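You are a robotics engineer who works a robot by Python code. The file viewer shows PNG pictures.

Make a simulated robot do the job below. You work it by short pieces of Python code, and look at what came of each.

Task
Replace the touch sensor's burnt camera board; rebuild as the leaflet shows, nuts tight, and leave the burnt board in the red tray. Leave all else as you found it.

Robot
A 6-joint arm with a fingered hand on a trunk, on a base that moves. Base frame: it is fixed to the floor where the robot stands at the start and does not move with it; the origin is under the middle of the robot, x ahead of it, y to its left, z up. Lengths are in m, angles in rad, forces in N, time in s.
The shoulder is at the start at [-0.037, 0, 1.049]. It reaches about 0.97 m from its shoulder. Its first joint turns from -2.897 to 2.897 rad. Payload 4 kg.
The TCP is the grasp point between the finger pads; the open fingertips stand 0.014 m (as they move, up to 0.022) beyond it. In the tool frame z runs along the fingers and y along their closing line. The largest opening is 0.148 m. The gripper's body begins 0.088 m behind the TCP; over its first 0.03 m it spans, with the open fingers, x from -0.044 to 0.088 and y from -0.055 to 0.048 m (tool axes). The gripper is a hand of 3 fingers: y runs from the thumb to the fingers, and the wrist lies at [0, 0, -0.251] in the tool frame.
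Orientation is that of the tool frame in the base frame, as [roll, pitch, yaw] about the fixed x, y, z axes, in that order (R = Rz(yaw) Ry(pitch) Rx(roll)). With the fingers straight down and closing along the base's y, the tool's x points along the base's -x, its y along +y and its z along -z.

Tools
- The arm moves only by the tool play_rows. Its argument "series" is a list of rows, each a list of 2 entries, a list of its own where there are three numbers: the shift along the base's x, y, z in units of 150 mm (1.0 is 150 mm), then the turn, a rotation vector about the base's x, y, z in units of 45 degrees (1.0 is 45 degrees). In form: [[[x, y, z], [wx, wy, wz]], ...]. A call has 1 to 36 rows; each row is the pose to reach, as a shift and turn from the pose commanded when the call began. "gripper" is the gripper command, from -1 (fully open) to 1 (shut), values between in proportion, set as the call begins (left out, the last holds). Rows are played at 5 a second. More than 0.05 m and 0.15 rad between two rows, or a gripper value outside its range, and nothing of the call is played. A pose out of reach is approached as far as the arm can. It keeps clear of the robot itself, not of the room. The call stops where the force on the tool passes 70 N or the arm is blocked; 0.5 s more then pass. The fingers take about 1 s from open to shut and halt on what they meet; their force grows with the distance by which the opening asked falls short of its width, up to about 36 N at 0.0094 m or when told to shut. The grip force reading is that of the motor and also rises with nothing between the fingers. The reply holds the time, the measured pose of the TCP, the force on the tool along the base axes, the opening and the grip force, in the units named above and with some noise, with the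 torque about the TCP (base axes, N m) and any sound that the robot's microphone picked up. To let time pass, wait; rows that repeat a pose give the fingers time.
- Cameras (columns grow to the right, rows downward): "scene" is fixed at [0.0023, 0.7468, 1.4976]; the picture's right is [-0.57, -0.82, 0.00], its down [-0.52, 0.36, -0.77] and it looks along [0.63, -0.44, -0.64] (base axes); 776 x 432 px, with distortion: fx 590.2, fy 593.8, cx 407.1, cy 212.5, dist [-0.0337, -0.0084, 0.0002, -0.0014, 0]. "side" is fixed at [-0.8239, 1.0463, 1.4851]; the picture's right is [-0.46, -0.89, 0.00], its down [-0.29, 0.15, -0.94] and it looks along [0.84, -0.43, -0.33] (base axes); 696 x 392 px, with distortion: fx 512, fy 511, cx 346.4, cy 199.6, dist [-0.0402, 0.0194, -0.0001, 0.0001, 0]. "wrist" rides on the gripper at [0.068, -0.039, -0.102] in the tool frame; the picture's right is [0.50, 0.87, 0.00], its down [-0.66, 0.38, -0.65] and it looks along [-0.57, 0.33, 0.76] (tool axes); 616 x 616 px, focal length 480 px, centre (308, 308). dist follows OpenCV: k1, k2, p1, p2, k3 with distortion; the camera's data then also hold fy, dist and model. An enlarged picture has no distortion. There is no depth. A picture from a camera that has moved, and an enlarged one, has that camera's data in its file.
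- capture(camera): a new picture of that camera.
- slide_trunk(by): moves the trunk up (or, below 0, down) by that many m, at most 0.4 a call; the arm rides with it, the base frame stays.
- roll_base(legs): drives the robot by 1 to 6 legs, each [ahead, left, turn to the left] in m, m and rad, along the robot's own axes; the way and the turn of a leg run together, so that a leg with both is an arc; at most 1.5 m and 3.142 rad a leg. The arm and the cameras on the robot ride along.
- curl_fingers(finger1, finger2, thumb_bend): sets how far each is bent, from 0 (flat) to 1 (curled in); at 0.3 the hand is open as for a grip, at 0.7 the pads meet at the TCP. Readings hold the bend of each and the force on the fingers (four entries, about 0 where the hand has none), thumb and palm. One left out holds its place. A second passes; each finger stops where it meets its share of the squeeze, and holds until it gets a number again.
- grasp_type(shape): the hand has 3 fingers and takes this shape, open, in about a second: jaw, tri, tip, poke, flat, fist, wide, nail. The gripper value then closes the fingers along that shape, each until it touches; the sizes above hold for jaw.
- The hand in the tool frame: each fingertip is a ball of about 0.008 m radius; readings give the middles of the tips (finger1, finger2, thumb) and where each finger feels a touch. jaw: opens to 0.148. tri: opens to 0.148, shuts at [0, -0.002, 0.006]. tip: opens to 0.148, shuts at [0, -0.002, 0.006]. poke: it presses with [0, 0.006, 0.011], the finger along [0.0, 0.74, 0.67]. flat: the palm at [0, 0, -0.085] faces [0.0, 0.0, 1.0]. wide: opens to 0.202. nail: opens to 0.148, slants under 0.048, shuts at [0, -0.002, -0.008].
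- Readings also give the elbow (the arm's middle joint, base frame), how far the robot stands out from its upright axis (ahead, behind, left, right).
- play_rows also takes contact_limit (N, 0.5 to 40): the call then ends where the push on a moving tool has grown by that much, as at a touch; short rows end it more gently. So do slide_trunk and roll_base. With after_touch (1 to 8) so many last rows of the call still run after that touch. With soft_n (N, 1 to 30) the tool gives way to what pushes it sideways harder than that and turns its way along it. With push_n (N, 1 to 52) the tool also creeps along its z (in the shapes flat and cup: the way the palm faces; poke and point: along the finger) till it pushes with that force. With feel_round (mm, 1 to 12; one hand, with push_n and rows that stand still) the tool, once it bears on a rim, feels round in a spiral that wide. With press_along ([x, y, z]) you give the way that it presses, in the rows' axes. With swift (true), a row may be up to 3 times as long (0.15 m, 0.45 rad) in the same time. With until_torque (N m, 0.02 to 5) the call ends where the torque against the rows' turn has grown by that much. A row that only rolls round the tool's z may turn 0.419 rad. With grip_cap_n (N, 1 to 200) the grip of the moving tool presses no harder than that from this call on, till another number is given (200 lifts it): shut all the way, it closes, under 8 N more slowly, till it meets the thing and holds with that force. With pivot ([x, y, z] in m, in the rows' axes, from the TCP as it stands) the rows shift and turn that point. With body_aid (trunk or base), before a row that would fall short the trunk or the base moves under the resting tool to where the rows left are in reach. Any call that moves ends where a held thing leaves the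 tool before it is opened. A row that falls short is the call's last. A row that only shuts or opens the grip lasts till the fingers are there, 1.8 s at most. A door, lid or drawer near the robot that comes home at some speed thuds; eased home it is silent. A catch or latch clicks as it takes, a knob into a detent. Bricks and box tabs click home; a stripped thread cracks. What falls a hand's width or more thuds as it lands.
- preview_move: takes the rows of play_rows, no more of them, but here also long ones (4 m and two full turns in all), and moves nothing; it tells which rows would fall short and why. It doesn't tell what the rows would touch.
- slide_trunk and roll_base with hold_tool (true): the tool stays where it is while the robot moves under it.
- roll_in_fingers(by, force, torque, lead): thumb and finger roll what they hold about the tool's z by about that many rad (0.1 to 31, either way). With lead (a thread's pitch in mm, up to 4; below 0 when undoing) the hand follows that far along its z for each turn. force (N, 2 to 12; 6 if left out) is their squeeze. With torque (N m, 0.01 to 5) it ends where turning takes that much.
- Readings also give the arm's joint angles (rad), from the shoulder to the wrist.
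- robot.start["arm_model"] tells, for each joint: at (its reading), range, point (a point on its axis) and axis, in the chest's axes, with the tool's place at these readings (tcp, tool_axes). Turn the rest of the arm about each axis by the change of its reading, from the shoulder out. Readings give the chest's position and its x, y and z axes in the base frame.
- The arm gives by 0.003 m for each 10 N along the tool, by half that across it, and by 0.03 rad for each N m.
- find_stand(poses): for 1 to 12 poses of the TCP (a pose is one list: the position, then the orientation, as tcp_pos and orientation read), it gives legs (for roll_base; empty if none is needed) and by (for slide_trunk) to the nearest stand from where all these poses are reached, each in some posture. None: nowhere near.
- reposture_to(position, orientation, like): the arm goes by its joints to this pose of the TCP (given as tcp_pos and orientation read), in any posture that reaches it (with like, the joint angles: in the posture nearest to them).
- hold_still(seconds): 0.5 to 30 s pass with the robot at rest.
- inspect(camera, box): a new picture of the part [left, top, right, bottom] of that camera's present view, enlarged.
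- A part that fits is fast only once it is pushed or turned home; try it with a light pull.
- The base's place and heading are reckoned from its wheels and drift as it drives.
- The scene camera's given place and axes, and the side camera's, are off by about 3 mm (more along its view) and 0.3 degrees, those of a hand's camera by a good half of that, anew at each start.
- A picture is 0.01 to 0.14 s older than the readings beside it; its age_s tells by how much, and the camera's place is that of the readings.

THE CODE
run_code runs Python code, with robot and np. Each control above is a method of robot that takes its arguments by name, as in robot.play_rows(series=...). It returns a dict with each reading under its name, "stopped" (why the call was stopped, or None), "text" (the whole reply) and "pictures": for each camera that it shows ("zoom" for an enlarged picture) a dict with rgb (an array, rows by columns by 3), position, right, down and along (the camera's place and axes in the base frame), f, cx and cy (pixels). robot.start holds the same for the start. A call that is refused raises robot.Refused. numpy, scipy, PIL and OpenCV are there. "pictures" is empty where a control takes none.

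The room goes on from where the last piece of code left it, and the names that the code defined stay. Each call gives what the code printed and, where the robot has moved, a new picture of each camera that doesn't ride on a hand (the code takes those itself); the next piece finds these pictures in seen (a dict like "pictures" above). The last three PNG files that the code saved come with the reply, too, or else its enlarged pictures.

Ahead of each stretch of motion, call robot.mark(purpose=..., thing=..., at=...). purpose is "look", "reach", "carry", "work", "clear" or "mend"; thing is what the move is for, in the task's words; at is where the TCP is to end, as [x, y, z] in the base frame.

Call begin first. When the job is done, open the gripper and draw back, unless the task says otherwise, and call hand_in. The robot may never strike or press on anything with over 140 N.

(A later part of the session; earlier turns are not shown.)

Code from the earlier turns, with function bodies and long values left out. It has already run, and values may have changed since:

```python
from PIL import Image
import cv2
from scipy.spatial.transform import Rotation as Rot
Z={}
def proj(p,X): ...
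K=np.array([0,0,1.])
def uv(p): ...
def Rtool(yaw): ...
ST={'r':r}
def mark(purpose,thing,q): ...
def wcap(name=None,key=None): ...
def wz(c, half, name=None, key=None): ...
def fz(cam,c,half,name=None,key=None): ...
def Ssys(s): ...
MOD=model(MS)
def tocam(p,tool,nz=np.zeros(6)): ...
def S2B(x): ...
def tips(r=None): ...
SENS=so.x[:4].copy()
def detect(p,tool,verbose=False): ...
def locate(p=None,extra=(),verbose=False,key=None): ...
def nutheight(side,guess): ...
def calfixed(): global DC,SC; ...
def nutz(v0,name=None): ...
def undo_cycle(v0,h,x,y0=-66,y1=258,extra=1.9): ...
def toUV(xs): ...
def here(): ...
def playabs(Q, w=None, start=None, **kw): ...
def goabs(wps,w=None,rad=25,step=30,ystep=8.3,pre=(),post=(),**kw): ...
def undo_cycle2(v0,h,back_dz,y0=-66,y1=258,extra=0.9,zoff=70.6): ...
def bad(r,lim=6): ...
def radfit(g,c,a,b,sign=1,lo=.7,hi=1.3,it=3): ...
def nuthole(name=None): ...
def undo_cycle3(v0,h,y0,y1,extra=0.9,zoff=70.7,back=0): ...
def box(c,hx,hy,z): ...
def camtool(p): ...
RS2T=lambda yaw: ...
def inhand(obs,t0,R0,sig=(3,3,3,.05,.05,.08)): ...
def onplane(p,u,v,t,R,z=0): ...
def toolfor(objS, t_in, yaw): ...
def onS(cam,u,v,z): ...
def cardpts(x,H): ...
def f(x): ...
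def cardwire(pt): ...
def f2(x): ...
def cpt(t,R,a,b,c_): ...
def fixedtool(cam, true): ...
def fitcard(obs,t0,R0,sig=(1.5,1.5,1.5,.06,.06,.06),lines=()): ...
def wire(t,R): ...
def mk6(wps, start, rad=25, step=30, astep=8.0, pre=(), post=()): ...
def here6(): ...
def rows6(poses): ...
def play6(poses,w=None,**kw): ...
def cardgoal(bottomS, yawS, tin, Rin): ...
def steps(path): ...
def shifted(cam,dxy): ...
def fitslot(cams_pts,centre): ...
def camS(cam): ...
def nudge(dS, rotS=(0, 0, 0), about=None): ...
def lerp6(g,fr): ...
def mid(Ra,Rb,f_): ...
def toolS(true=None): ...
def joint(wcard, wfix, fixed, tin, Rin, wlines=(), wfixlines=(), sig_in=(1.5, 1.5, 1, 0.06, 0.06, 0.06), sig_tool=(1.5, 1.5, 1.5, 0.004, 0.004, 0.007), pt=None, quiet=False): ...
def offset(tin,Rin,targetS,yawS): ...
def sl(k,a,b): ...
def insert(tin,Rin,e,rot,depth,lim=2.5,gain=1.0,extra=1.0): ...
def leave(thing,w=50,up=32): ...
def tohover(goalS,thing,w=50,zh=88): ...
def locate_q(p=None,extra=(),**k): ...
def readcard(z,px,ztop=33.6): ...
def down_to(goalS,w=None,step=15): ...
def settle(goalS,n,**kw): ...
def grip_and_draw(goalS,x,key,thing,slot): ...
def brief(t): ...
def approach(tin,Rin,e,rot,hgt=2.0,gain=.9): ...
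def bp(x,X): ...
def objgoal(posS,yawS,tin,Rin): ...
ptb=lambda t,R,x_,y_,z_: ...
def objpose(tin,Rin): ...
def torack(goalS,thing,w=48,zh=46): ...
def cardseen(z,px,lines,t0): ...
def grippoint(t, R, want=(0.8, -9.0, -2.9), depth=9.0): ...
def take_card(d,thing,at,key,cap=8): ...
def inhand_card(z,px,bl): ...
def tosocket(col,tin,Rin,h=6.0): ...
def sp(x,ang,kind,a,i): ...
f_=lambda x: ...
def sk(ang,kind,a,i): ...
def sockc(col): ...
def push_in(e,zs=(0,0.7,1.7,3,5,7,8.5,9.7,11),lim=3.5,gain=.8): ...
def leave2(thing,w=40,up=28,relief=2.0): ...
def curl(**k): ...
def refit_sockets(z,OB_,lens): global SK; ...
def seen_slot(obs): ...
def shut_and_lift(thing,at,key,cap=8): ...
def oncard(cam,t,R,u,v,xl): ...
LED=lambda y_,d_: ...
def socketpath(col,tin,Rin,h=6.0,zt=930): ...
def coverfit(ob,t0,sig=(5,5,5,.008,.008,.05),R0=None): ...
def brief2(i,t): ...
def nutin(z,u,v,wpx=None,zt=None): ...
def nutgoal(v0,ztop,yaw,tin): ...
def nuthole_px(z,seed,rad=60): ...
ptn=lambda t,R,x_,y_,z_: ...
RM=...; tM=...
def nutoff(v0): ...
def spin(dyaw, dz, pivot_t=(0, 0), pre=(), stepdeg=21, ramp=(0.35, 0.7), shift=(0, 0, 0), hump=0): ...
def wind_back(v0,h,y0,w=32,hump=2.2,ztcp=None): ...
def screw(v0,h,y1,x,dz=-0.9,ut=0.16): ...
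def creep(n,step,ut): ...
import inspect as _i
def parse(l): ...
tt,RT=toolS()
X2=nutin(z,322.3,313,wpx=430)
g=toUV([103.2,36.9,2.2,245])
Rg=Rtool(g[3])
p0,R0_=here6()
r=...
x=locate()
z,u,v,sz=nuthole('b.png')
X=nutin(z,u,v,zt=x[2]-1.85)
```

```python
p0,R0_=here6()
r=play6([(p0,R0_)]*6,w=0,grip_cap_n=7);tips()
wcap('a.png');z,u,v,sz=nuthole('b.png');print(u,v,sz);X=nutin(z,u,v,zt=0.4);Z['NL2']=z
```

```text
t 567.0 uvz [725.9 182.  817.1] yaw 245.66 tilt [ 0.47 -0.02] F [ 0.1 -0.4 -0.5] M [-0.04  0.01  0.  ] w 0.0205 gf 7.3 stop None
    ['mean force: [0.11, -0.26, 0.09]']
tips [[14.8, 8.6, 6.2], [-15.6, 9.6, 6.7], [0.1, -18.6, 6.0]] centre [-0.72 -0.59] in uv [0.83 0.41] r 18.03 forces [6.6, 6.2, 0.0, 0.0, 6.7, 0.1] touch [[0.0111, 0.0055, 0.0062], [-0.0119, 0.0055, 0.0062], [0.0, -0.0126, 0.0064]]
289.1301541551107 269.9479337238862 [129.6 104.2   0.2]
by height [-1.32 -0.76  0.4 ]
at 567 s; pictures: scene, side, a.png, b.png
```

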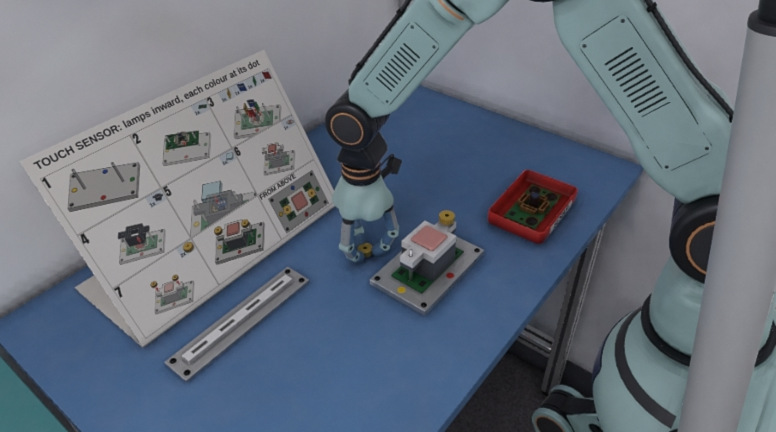

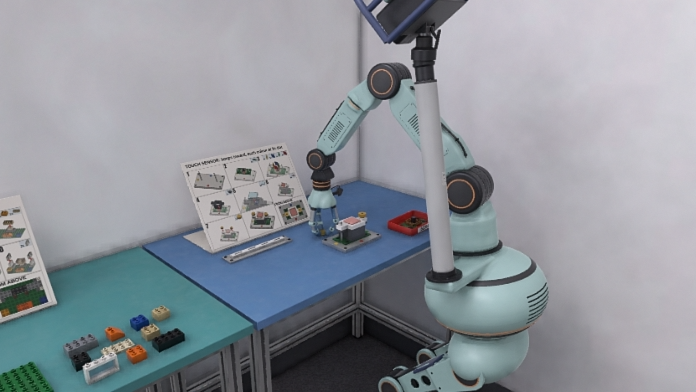

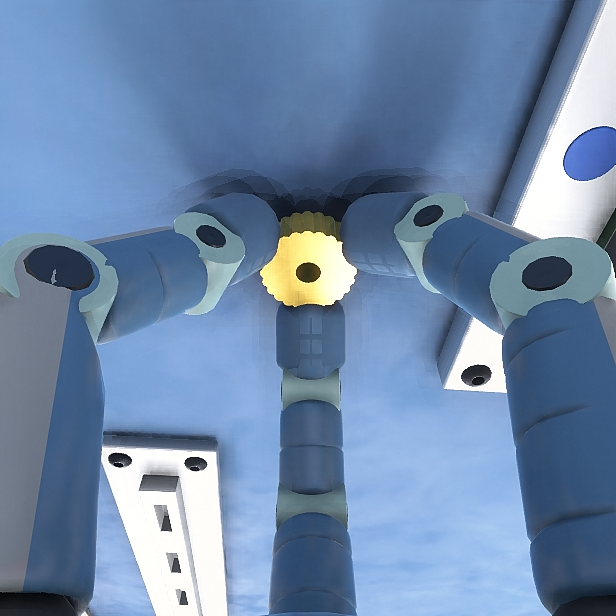

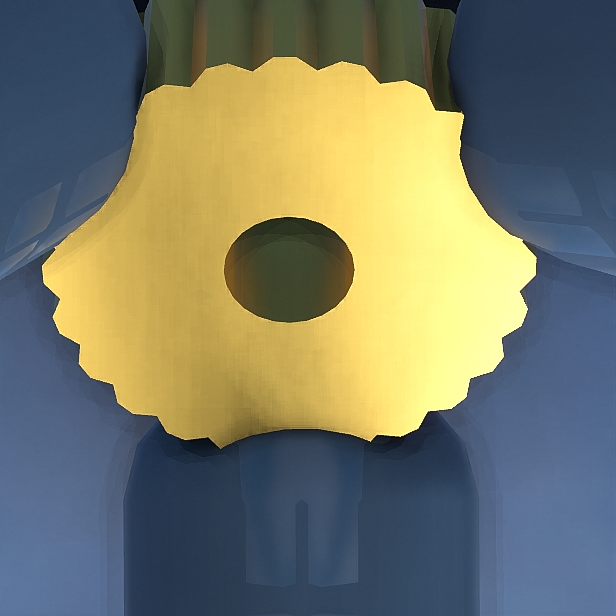

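```python
tM=np.array([-1.2,-0.8,0.2])
G=nutgoal(48,89,268,tM);p0,R0_=here6();mark('carry','left nut',nutgoal(48,75.7,268,tM)[0])
Rm=mid(R0_,G[1],.4)
r=play6(mk6([(np.r_[p0[:2],G[0][2]+12],Rm),(G[0]+[0,0,12],G[1]),G],(p0,R0_),rad=30,step=24));tips()
wcap('a.png');x=locate();z,u,v,sz=nuthole();print(u,v,sz);Z['NL3']=z;X=nutin(z,u,v,zt=0.2)
c=tuple(uv(S2B([0,48,72]))*1000)
zd=fz('side',c,9,'b.png','NL3d');zs=fz('scene',c,15,'c.png','NL3s')
```

```text
t 569.5 uvz [620.7 188.8 904.3] yaw 268.63 tilt [-0.04 -0.23] F [ 0.1  0.7 -0.1] M [0.05 0.02 0.  ] w 0.0204 gf 7.7 stop None
tips [[14.8, 8.6, 6.2], [-15.3, 9.5, 5.4], [0.1, -18.6, 6.0]] centre [-0.54 -0.68] in uv [0.69 0.52] r 17.93 forces [6.7, 5.9, 0.1, 0.0, 7.0, 0.0] touch [[0.0114, 0.0051, 0.0061], [-0.0122, 0.0045, 0.0059], [0.0005, -0.0133, 0.0063]]
located by ['scrBL'] tool in sensor frame [ 0.34 44.48 88.23] yaw 267.67 tilt [-0.02 -0.27] err [ 0.69 -0.79 -0.36] res 0.2
288.14338967937607 268.68081327192095 [129.7 105.3   0.2]
by height [-1.14 -0.92  0.2 ]
at 569 s; pictures: scene, side, a.png, b.png, c.png
```

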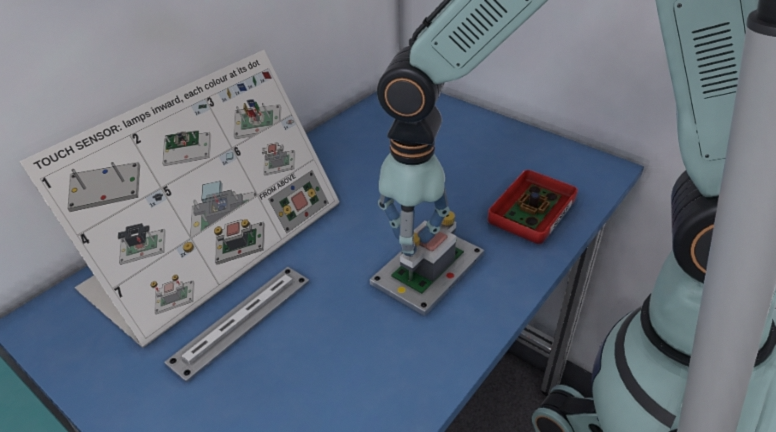

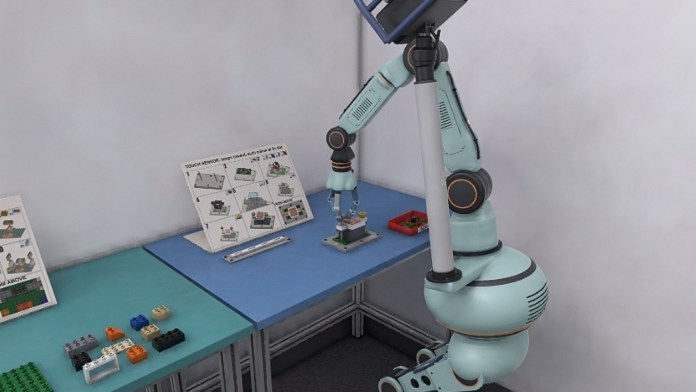

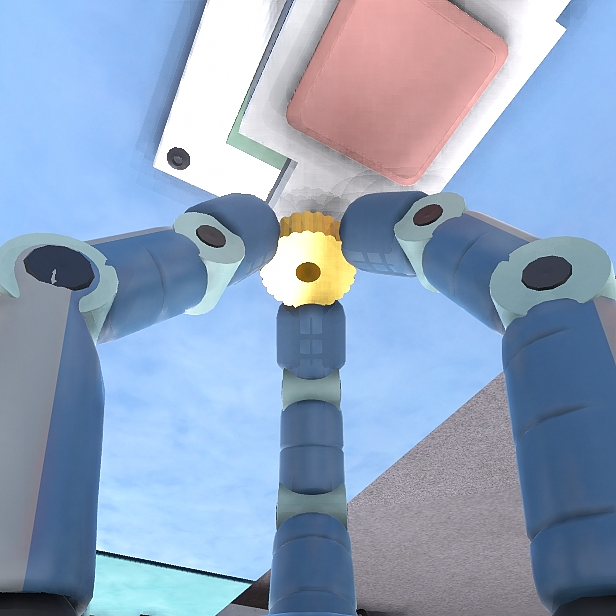

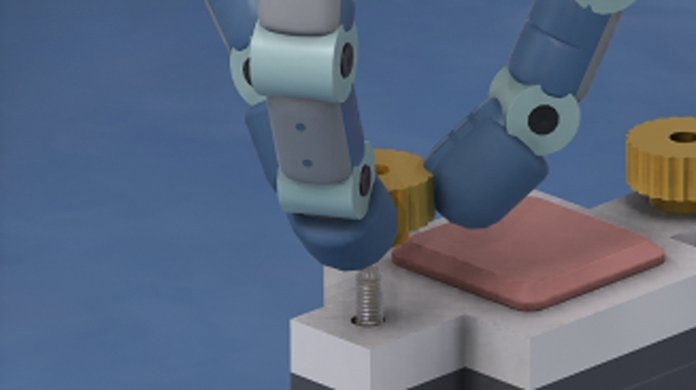

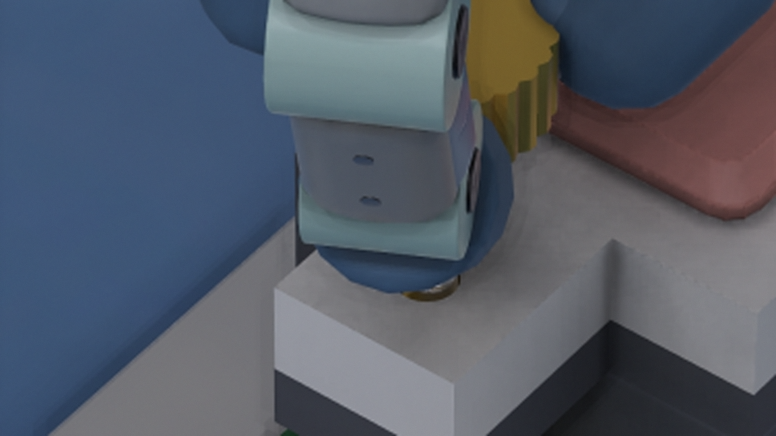

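```python
z1=wz((200,150),55,'a.png','NL3a');z2=wz((545,45),45,'b.png','NL3b')
z3=fz('side',tuple(uv(S2B([0,48,77]))*1000),5.5,'c.png','NL3e')
cam=tocam(z1,z1['tool'],ST['nz'])
for n in ('scrBL','brdBL','covBL','inBL'): print(n,proj(cam,S2B(MOD[n])).round(1))
cam=tocam(z2,z2['tool'],ST['nz'])
for n in ('covFR','brdFR','inFR','scrFR'): print(n,proj(cam,S2B(MOD[n])).round(1))
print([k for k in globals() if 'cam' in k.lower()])
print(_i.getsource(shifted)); 
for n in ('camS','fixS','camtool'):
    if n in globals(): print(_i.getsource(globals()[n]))
```

```text
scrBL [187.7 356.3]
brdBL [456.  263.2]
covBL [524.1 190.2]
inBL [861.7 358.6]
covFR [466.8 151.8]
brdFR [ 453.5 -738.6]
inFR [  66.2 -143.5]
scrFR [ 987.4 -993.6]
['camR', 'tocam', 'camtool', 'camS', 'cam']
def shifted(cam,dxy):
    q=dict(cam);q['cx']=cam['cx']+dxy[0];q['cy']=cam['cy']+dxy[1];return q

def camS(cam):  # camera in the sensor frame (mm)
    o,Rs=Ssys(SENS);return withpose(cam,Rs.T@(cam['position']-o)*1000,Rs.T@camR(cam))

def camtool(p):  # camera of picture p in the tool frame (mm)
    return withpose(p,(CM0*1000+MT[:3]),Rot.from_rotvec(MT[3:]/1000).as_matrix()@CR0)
at 569 s; pictures: a.png, b.png, c.png
```

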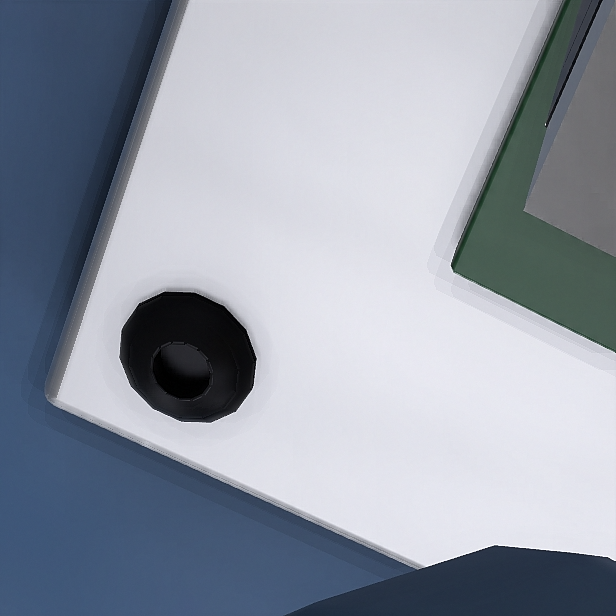

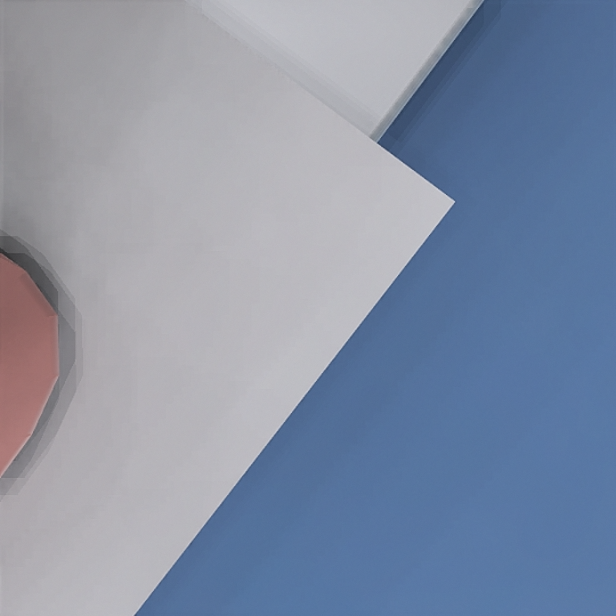

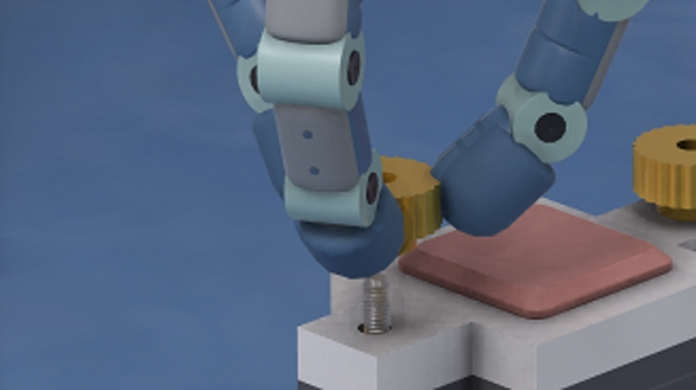

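```python
tM0=np.array([-1.2,-0.9,0.2])
tM,RM2=joint([(Z['NL3'],(0,0,0),288.1,268.7,1.)],
 [(z1,MOD['scrBL'],187.5,356.3,2.),(z1,MOD['brdBL'],455,270,10),(z1,MOD['covBL'],525,210,14),(z2,MOD['covFR'],455,202,20)],
 [(camS(z3),[((0,48,69),376,273),((0,48,56.55),376,329),((0,-48,71.7),690,145)],[((0,0,0),383,178)],1.2)],tM0,RM,sig_in=(.6,.6,.5,.01,.01,.01),pt=ptn)
print(tM,toolS()[0]);b=nutoff(48)
```

```text
tool err [ 0.56 -1.45  0.63] [ 0.1  -0.02  0.35] in-hand change [ 0.11 -0.05 -0.09] [-0. -0. -0.] foot sd [0.31 0.32 0.29] 
 res [ 0.   0.  -0.   0.3  0.  -0.3  0.  -0.7 -0.3 -0.5  1.6  1.   0.5  0.2  0.7 -0.4 -1.6 -0.  -0.2  0.1]
[-1.0888 -0.954   0.1114] [ 0.5619 43.4352 89.0436]
collar rel. stud tip [ 1.55 -3.55  4.93]
at 569 s; pictures: none, as the robot has not moved
```

```python
G=nutgoal(48,86.3,236,tM)
r=play6(lerp6(G,(.1,.3,.52,.74,.9,1,1)));
wcap('a.png');x=locate();z,u,v,sz=nuthole();print(u,v,sz);Z['NL4']=z
zd=fz('side',tuple(uv(S2B([0,48,75]))*1000),5.5,'b.png','NL4d');zs=fz('scene',tuple(uv(S2B([0,48,75]))*1000),15,'c.png','NL4s')
b=nutoff(48)
```

```text
t 571.0 uvz [618.4 193.5 902.5] yaw 236.43 tilt [-0.04 -0.11] F [-0.1  0.8  0.7] M [-0.03  0.02  0.01] w 0.0204 gf 6.8 stop None
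located by [] tool in sensor frame [-2.64 50.06 86.79] yaw 235.62 tilt [-0.04 -0.11] err [0. 0. 0.] res None
288.0201382696818 268.73422744686445 [129.7 105.4   0.2]
collar rel. stud tip [-1.24  2.39  2.68]
at 571 s; pictures: scene, side, a.png, b.png, c.png
```

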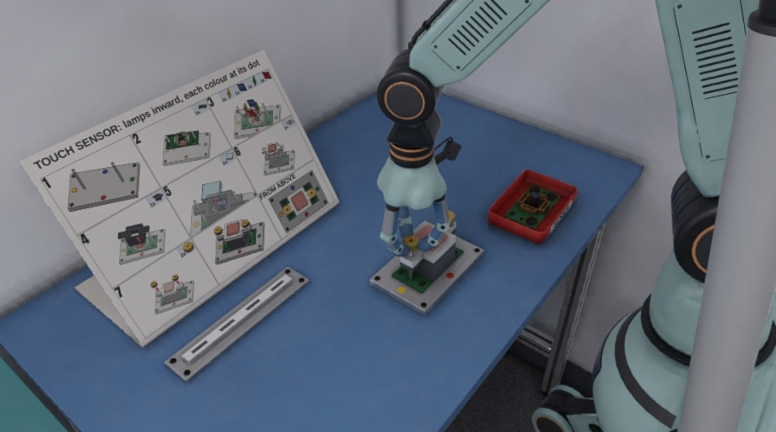

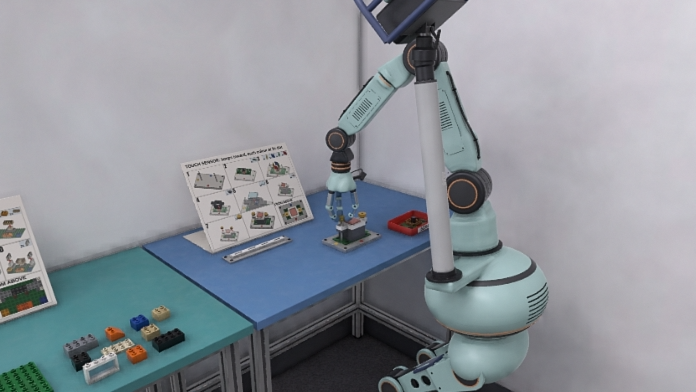

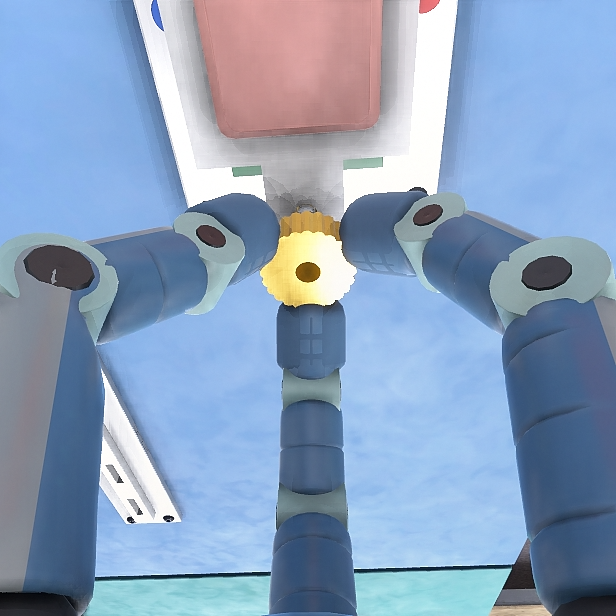

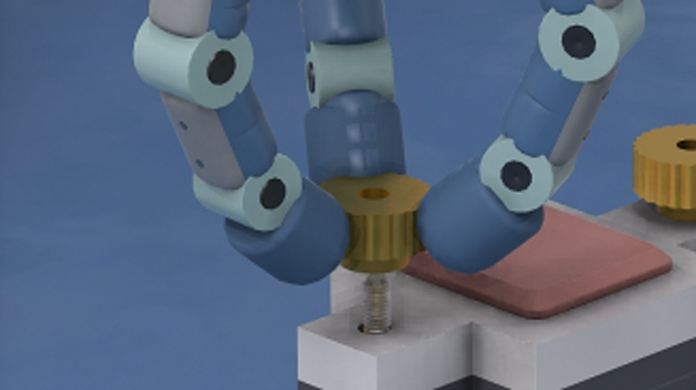

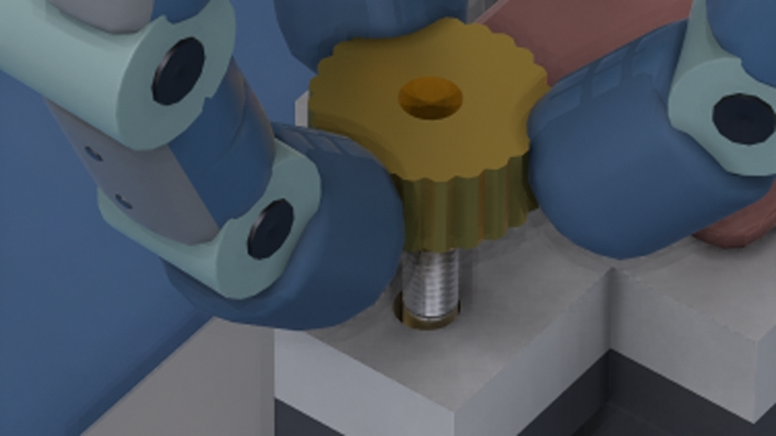

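```python
z1=wz((307,205),45,'a.png','NL4a');z2=wz((235,160),50,'b.png','NL4b');z3=wz((385,160),50,'c.png','NL4c')
```

```text
at 571 s; pictures: a.png, b.png, c.png
```

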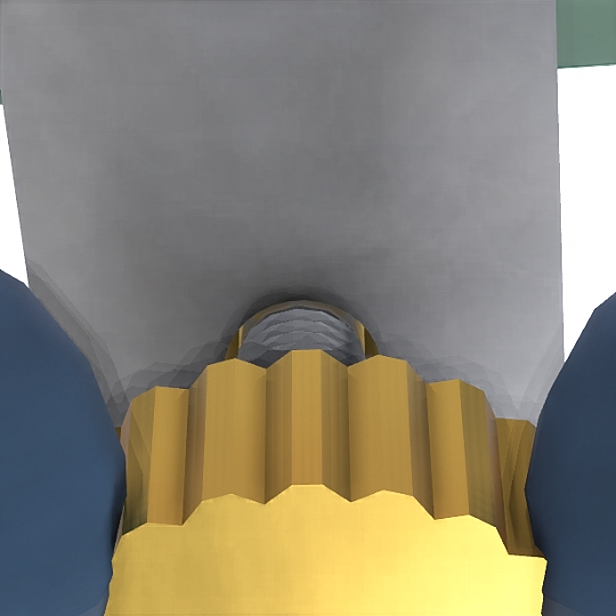

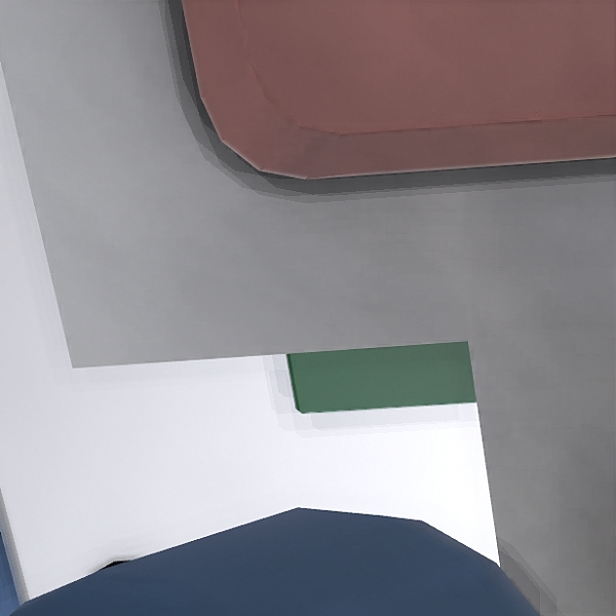

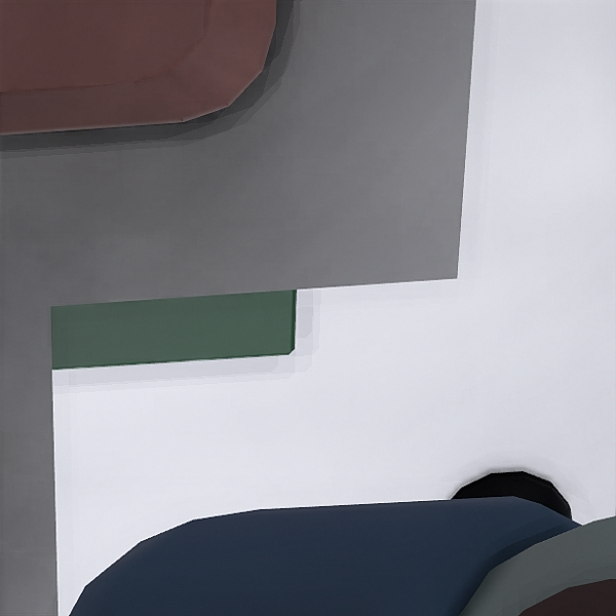

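```python
tM,RM2=joint([(Z['NL4'],(0,0,0),288.0,268.7,1.)],
 [(z1,(-0.2,45.05,56.55),302,308,3.),(z2,MOD['brdBL'],299,413,10),(z2,MOD['covBL'],73,367,12),(z2,MOD['inBL'],467,341,12),(z3,MOD['covFL'],457,278,12),(z3,MOD['brdFL'],292,354,10)],
 [(camS(zd),[((0,48,56.55),376.5,328.5),((0,-48,71.7),690,145)],[((0,0,0),374.5,193.5)],1.),
  (camS(zs),[((0,48,56.55),431,305)],[((0,0,0),431,97.5)],1.5)],tM0,RM,sig_in=(.6,.6,.5,.01,.01,.01),pt=ptn)
print(tM,toolS()[0]);b=nutoff(48)
```

```text
tool err [ 0.82 -1.9   0.46] [-0.1   0.15  0.15] in-hand change [ 0.02 -0.02  0.02] [-0.  0.  0.] foot sd [0.2  0.21 0.18] 
 res [-0.2  0.2  0.2 -0.   0.4  0.1  0.1 -0.2  0.1 -0.5 -0.4 -0.7  0.5 -0.6  1.6  1.   0.3 -0.2 -1.9 -0.2  1.   0.4  1.7 -2.4 -0.1  0.1  0.   0. ]
[-1.177  -0.9206  0.2226] [-1.8186 48.1663 87.254 ]
collar rel. stud tip [-0.44  0.56  3.03]
at 571 s; pictures: none, as the robot has not moved
```

```python
mark('carry','left nut',nutgoal(48,75.7,236,tM)[0])
r=play6([nudge((0.48,-0.6,-dz)) for dz in (0.7,1.6,3,5,7,9,10.3,11.2,12,12.8)],contact_limit=3);tips()
print(r['text'][-300:])
wcap('a.png');z,u,v,sz=nuthole();print(u,v,sz);x=locate()
zd=fz('side',tuple(uv(S2B([0,48,75]))*1000),5.5,'b.png','NL5d');zs=fz('scene',tuple(uv(S2B([0,48,75]))*1000),15,'c.png','NL5s')
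```

```text
t 573.7 uvz [619.8 192.3 890.1] yaw 236.55 tilt [-0.03 -0.11] F [ 0.2 -0.2 -0.1] M [-0.03  0.01 -0.01] w 0.0193 gf 7.9 stop stopped in row 10: the force on the tool changed by as much as was asked; the commanded pose now lies on the row's line, as far along as the tool got
    ["stopped in row 10: the force on the tool changed by as much as was asked; the commanded pose now lies on the row's line, as far along as the tool got"]
tips [[15.1, 8.1, 6.4], [-15.4, 7.8, 5.0], [-0.3, -18.7, 5.6]] centre [-0.06 -1.01] in uv [ 0.88 -0.51] r 17.69 forces [7.0, 6.2, 0.0, 0.0, 8.2, 0.0] touch [[0.0108, 0.0039, 0.0058], [-0.0109, 0.0044, 0.0069], [-0.0005, -0.0134, 0.0063]]
309, 0.347, 0.26]
chest position: [0.188, 0.1305, 1.0549]
chest axes: [[0.9326, 0.3135, -0.1788], [-0.3186, 0.9479, 0.0001], [0.1695, 0.0569, 0.9839]]
stopped in row 10: the force on the tool changed by as much as was asked; the commanded pose now lies on the row's line, as far along as the tool got
278.90951127019775 259.3931148918761 [129.9 105.    0.2]
located by [] tool in sensor frame [-1.25 48.86 74.39] yaw 235.73 tilt [-0.03 -0.11] err [0. 0. 0.] res None
at 574 s; pictures: scene, side, a.png, b.png, c.png
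```

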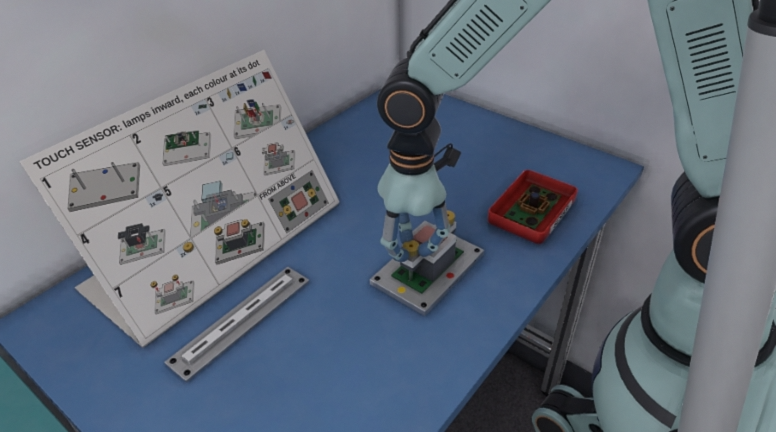

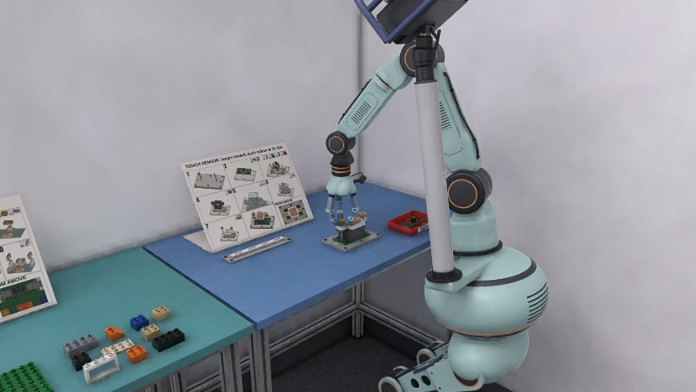

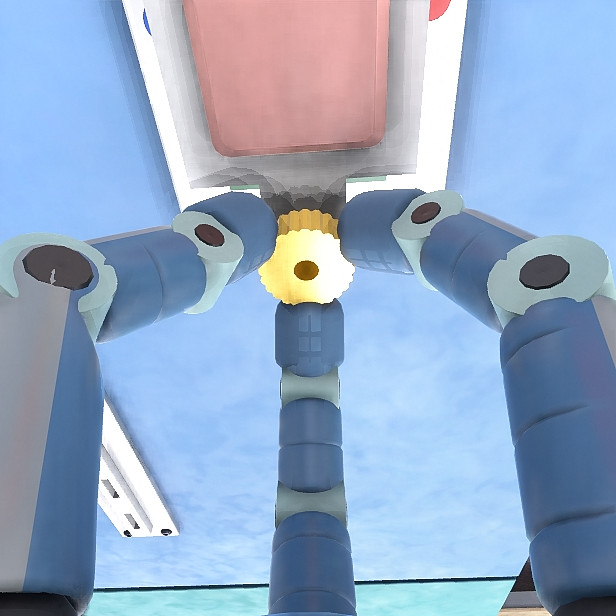

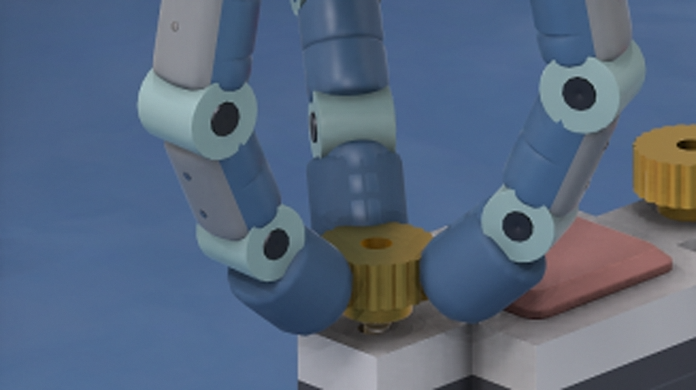

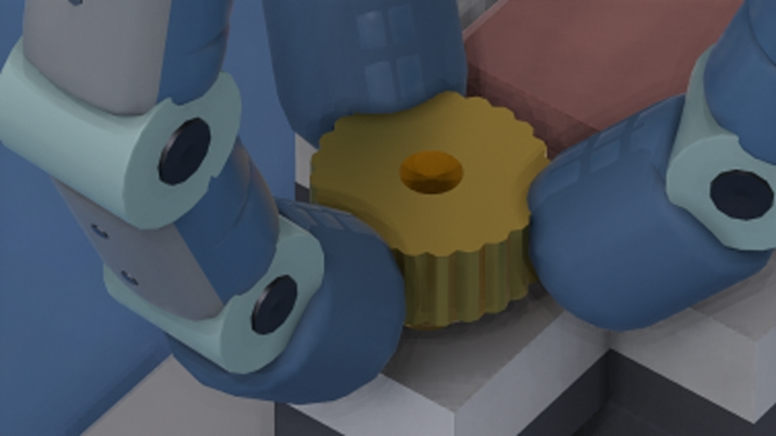

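```python
tM=nutin(z,u,v,zt=0.)
tt,RT=toolS();ST['true']=(S2B(np.array([0,48,75.2])-RT@tM),ST['true'][1]);print(toolS()[0])
mark('work','left nut',uv(S2B([0,48,71.6]))*1000)
r=play6(spin(-50-here()[3],-0.8,tM[:2],pre=(1,),shift=(0,0,-0.7)),until_torque=0.16);tips()
wcap('a.png');x=locate();h=nutz(48)
zd=fz('side',tuple(uv(S2B([0,48,75]))*1000),5.5,'b.png','NL6d');zs=fz('scene',tuple(uv(S2B([0,48,75]))*1000),15,'c.png','NL6s')
```

```text
by height [-0.74 -1.71  0.  ]
[-1.8272 48.3531 75.2005]
code219:8: RuntimeWarning: invalid value encountered in scalar power
  out.append((p0+sh+uv(a-dR@a)+[0,0,dz*f_+hump*np.sin(np.pi*f_)**.5*(f_<.999)],dR@R0_))
Traceback (most recent call last):
  File "code249", line 4, in <module>
    r=play6(spin(-50-here()[3],-0.8,tM[:2],pre=(1,),shift=(0,0,-0.7)),until_torque=0.16);tips()
  File "code86", line 41, in play6
    r=robot.play_rows(series=rows6(poses),**kw);ST['r']=r;LOG.append(r['text']);show(r)
Refused: NaN is not a number from -10 to 10
at 574 s; pictures: none, as the robot has not moved
```

```python
def spin(dyaw,dz,pivot_t=(0,0),pre=(),stepdeg=21,ramp=(0.35,0.7),shift=(0,0,0),hump=0):
    sp=list(ramp);n=max(0,int(np.ceil(abs(dyaw)/stepdeg-sum(ramp)-1.1)));sp=np.array(sp+[1]*n+[0.7,0.4]);fr=np.cumsum(sp)/sp.sum()
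    p0,R0_=here6();a=R0_@np.r_[pivot_t[0],pivot_t[1],0];o,Rs=Ssys(SENS);sh=uv(Rs@np.array(shift,float))
    out=[(p0+sh*f_,R0_) for f_ in pre]
    for f_ in fr:
        dR=Rot.from_rotvec(K*np.radians(dyaw*f_)).as_matrix()
        out.append((p0+sh+uv(a-dR@a)+[0,0,dz*f_+hump*max(0,np.sin(np.pi*f_))**.5*(f_<.999)],dR@R0_))
    return out
mark('work','left nut',uv(S2B([0,48,71.6]))*1000)
r=play6(spin(-50-here()[3],-0.8,tM[:2],pre=(1,),shift=(0,0,-0.7)),until_torque=0.16);tips()
wcap('a.png');x=locate();h=nutz(48)
zd=fz('side',tuple(uv(S2B([0,48,75]))*1000),5.5,'b.png','NL6d');zs=fz('scene',tuple(uv(S2B([0,48,75]))*1000),15,'c.png','NL6s')
```

```text
t 577.4 uvz [621.2 190.4 888.8] yaw 309.71 tilt [ 0.01 -0.07] F [-2.3 -0.4  1. ] M [0.02 0.05 0.07] w 0.0199 gf 6.5 stop None
tips [[14.1, 8.9, 6.1], [-16.7, 9.3, 6.1], [0.4, -18.1, 5.7]] centre [-1.42 -0.2 ] in uv [-0.75  1.22] r 17.99 forces [6.5, 7.4, 0.1, 0.1, 6.8, 0.0] touch [[0.0097, 0.0049, 0.0061], [-0.012, 0.0052, 0.0061], [0.0, -0.0136, 0.0061]]
located by ['yellow', 'scrBL'] tool in sensor frame [-0.69 46.16 74.14] yaw -50.49 tilt [-0.   -0.08] err [-0.88 -0.75  1.05] res 0.6
   nut risen 3.34 side 0.26 mm px [282.2 272.5] [130.4 104.5   0.2]
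at 577 s; pictures: scene, side, a.png, b.png, c.png
```

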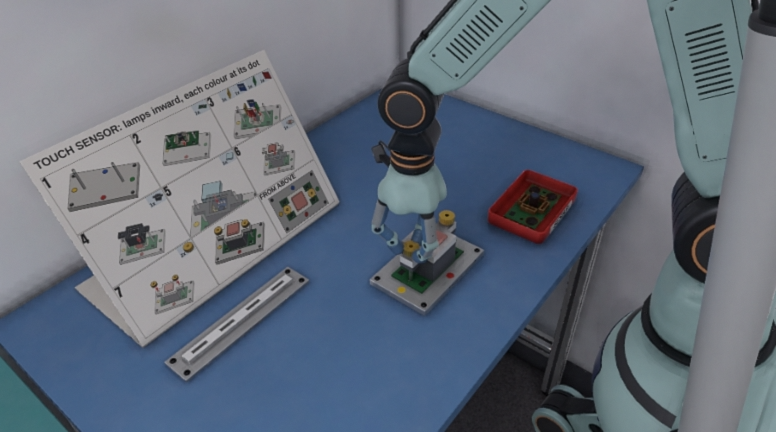

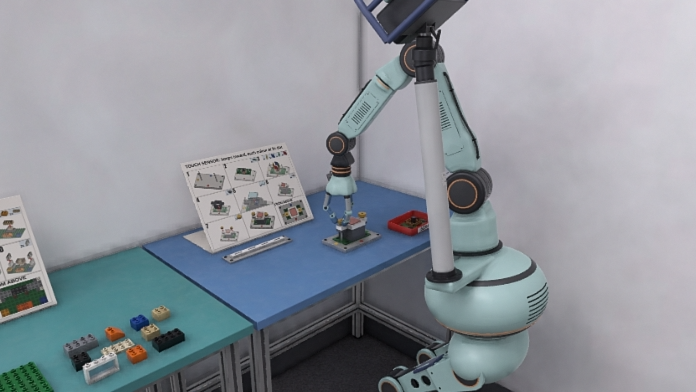

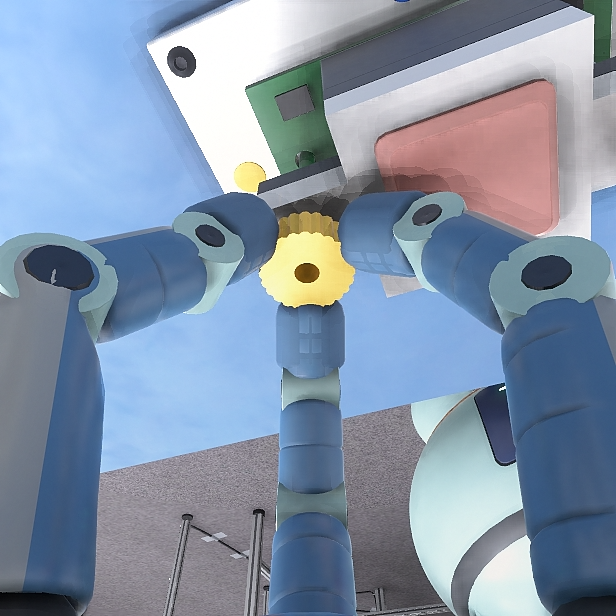

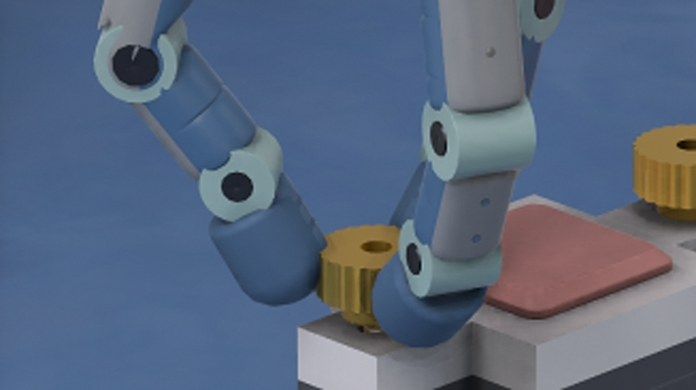

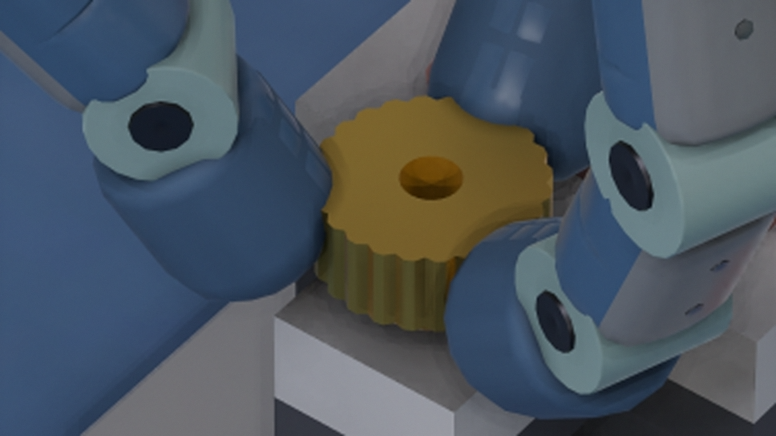

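```python
h=3.3
for k in range(2):
    x=wind_back(48,h,270)
    if x is None: break
    h2=screw(48,h,-50,x);h-=0.89
    if ST['r']['stopped']: break
print(h)
zs=fz('scene',tuple(uv(S2B([0,48,75]))*1000),15,'c.png','NL7s')
print([k for k in Z if isinstance(Z[k],dict) and Z[k].get('cam')=='scene'][:30])
```

```text
t 582.5 uvz [620.8 191.9 891.5] yaw 269.49 tilt [-0.03  0.11] F [-0.8 -1.1  0.5] M [ 0.01 -0.01 -0.05] w 0.0305 gf 0.0 stop None
located by ['scrBL'] tool in sensor frame [ 0.23 47.94 75.57] yaw 268.59 tilt [-0.02  0.09] err [ 0.48 -0.47 -0.22] res 0.1
t 587.4 uvz [621.2 192.3 887.5] yaw 309.83 tilt [-0.39  0.05] F [-2.5 -2.   0.8] M [-0.01 -0.01  0.02] w 0.0217 gf 6.9 stop None
tips [[15.1, 9.3, 6.0], [-15.5, 8.7, 5.4], [0.1, -18.4, 4.8]] centre [-0.02 -0.43] in uv [0.32 0.28] r 17.97 forces [6.9, 6.7, 0.1, 0.1, 4.9, 0.0] touch [[0.0111, 0.0058, 0.0062], [-0.0104, 0.0048, 0.006], [-0.0007, -0.0126, 0.0051]]
located by ['yellow', 'scrBL'] tool in sensor frame [-0.14 47.54 72.39] yaw -50.66 tilt [-0.39  0.02] err [-0.33 -1.25  0.59] res 0.4
   nut risen 2.30 side -0.12 mm px [303.6 281.4] [130.8 104.2   0.2]
t 592.4 uvz [622.8 193.  891.2] yaw 270.29 tilt [-0.2  -0.17] F [-0.2  0.1 -0.4] M [ 0.02  0.02 -0.02] w 0.0316 gf 0.0 stop None
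located by ['scrBL'] tool in sensor frame [ 0.57 47.8  74.84] yaw 269.42 tilt [-0.26 -0.23] err [-1.2  -1.63 -0.65] res 0.2
t 597.3 uvz [620.8 192.7 888.4] yaw 309.60 tilt [-0.33 -0.2 ] F [-1.7 -1.9 -0.4] M [-0.02 -0.03  0.01] w 0.0255 gf 6.1 stop None
tips [[16.9, 8.9, 4.5], [-14.9, 9.9, 5.3], [0.8, -17.6, 3.5]] centre [0.72 0.59] in uv [ 0.01 -0.93] r 18.19 forces [4.8, 4.6, 0.0, 0.0, 3.1, 0.0] touch [[0.012, 0.005, 0.0052], [-0.0113, 0.006, 0.0051], [0.0004, -0.0111, 0.0042]]
located by ['yellow', 'scrBL'] tool in sensor frame [-0.13 48.3  72.44] yaw -51.17 tilt [-0.32 -0.23] err [ 0.05 -0.93 -0.25] res 0.1
   nut risen 1.74 side 0.06 mm px [321.  270.1] [130.4 104.2   0.3]
1.5199999999999996
['s0', 'srack', 'sfull', 'sb', 'hand1', 'hand2', 's6', 's7', 's9', 's10', 'open_s', 'r8s', 'r9s', 'r10s', 'r11s', 'k1s', 'k1s2', 'k2s', 'k3s', 'k4s', 'trS', 'nbS', 'L4s', 'L5s', 'N3s', 'N7s', 'B2s', 'B9s', 'B11s', 'R4s']
at 597 s; pictures: scene, side, a.png, b.png, c.png
```

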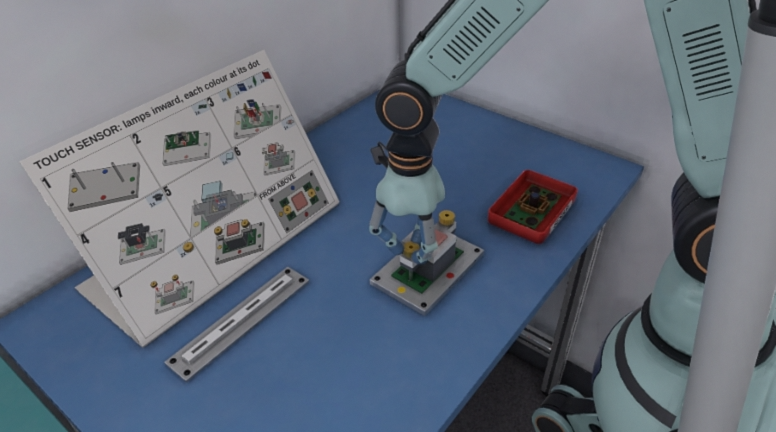

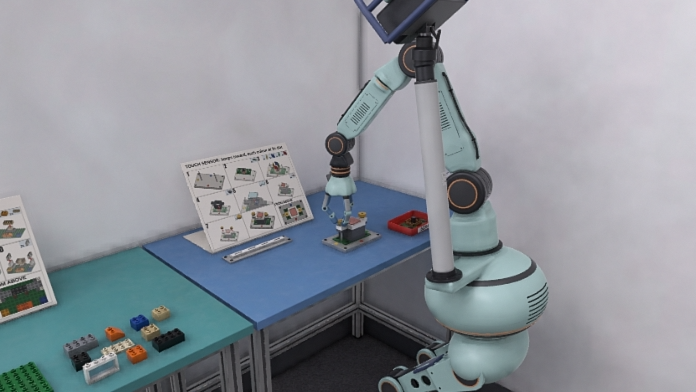

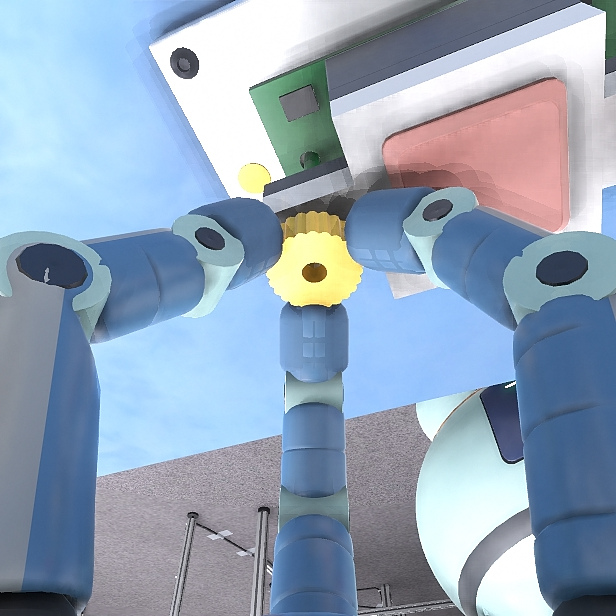

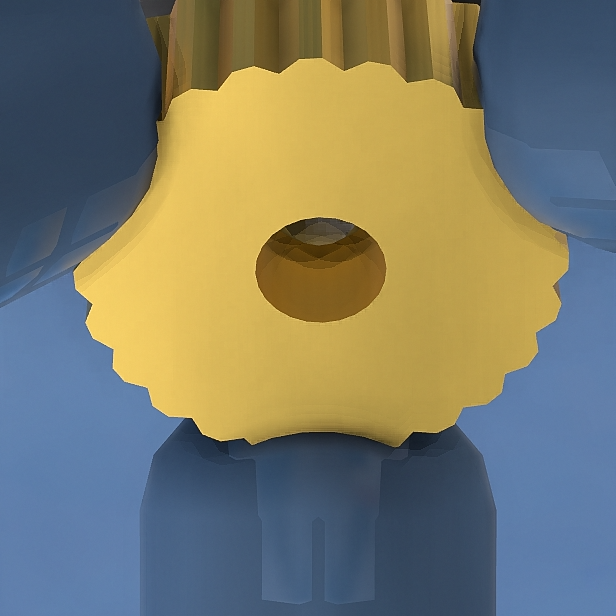

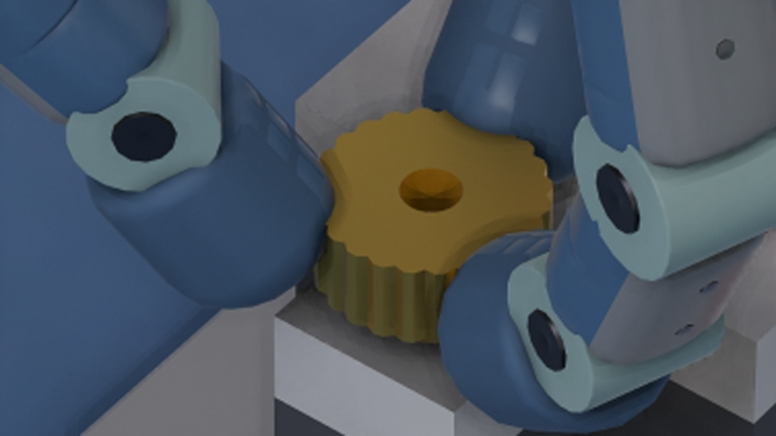

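```python
def warpto(src,dst):
    H,W=dst['rgb'].shape[:2];uu,vv=np.meshgrid(np.arange(W)+.5,np.arange(H)+.5)
    d=((uu-dst['cx'])/dst['f'])[...,None]*np.array(dst['right'])+((vv-dst['cy'])/dst['f'])[...,None]*np.array(dst['down'])+np.array(dst['along'])
    X=np.array(dst['position'])+d.reshape(-1,3)
    m=proj(src,X).reshape(H,W,2).astype(np.float32)-.5
    return cv2.remap(src['rgb'],m[...,0],m[...,1],cv2.INTER_CUBIC)
print([(k,round(Z[k]['f'])) for k in list(Z)[:25] if isinstance(Z[k],dict)])
o_=warpto(Z['s0'],Z['NL7s'])
Image.fromarray(np.vstack([o_,Z['NL7s']['rgb']])).save('a.png')
```

```text
[('s0', 2153), ('d0', 3976), ('w0', 1231), ('srack', 1897), ('drack', 3942), ('sfull', 577), ('dfull', 499), ('body', 808), ('sb', 4694), ('db', 5932), ('wb', 2462), ('w1a', 1343), ('w1b', 1136), ('hand1', 1611), ('w2R', 2462), ('w2L', 2462), ('w2g', 2686), ('w2r', 2686), ('w3R', 2110), ('w4R', 2110), ('w4g', 2686), ('w4r', 2686), ('hand2', 1611), ('w5R', 1343), ('w6R', 1343)]
at 597 s; pictures: a.png
```

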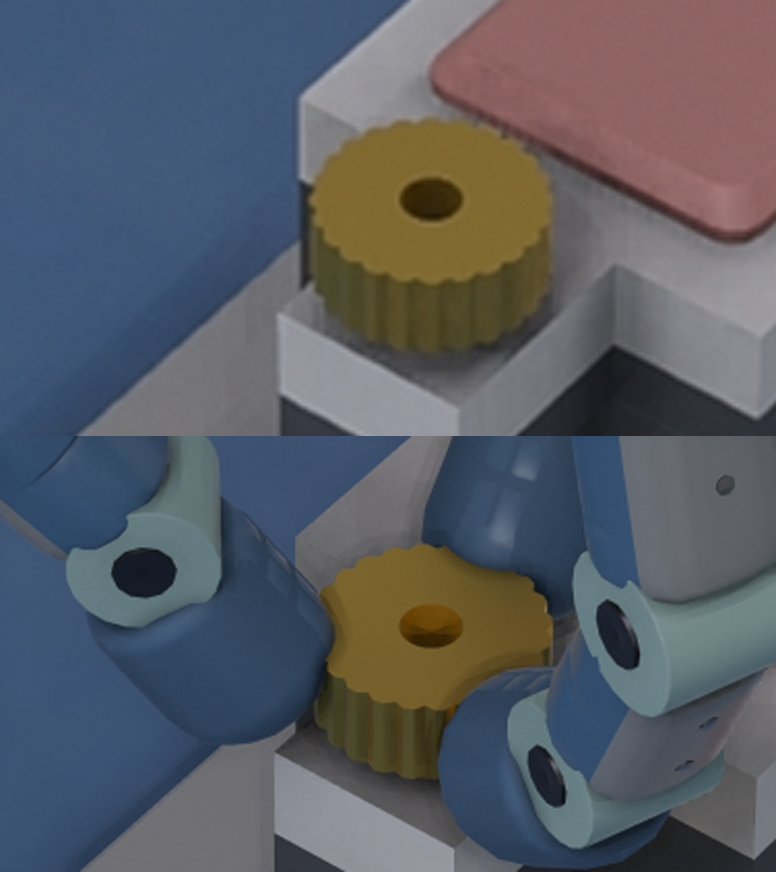

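```python
h=1.4
x=wind_back(48,h,270)
if x is not None:
    h2=screw(48,h,-50,x)
zs=fz('scene',tuple(uv(S2B([0,48,75]))*1000),15,None,'NL8s')
zr=fz('scene',tuple(uv(S2B([0,-48,72]))*1000),15,None,'NR8s')
def holec(img,c,rx,ry):
    g=cv2.GaussianBlur(img.astype(np.float32)[...,1],(0,0),1.0)
    return radfit(np.log(g+5),c,rx,ry)
Image.fromarray(np.hstack([np.vstack([warpto(Z['s0'],q),q['rgb']]) for q in (zs,zr)])).save('c.png')
```

```text
t 602.1 uvz [620.6 193.4 889.6] yaw 270.52 tilt [-0.15  0.17] F [ 1.   0.1 -1. ] M [-0.02  0.04  0.  ] w 0.0329 gf 0.1 stop None
located by ['scrBL'] tool in sensor frame [ 0.38 48.34 73.16] yaw 269.48 tilt [-0.14  0.11] err [ 0.77 -1.58 -0.73] res 0.2
t 606.9 uvz [621.4 191.8 886.7] yaw 309.89 tilt [-0.56 -0.1 ] F [-2.1 -2.   0.6] M [-0.02  0.05  0.03] w 0.024 gf 6.6 stop None
tips [[16.2, 8.6, 4.7], [-15.2, 9.3, 5.0], [0.2, -18.3, 5.4]] centre [ 0.3  -0.15] in uv [ 0.31 -0.13] r 18.15 forces [5.3, 5.3, 0.0, 0.0, 4.4, 0.0] touch [[0.0112, 0.0045, 0.0049], [-0.0107, 0.0052, 0.0055], [-0.0005, -0.0128, 0.0047]]
located by ['yellow', 'scrBL'] tool in sensor frame [-0.6  47.81 71.31] yaw -50.25 tilt [-0.57 -0.11] err [-0.96 -0.52  0.32] res 0.4
   nut risen 0.72 side -0.04 mm px [307.2 267.2] [130.5 104.7   0.2]
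at 607 s; pictures: scene, side, a.png, b.png, c.png
```

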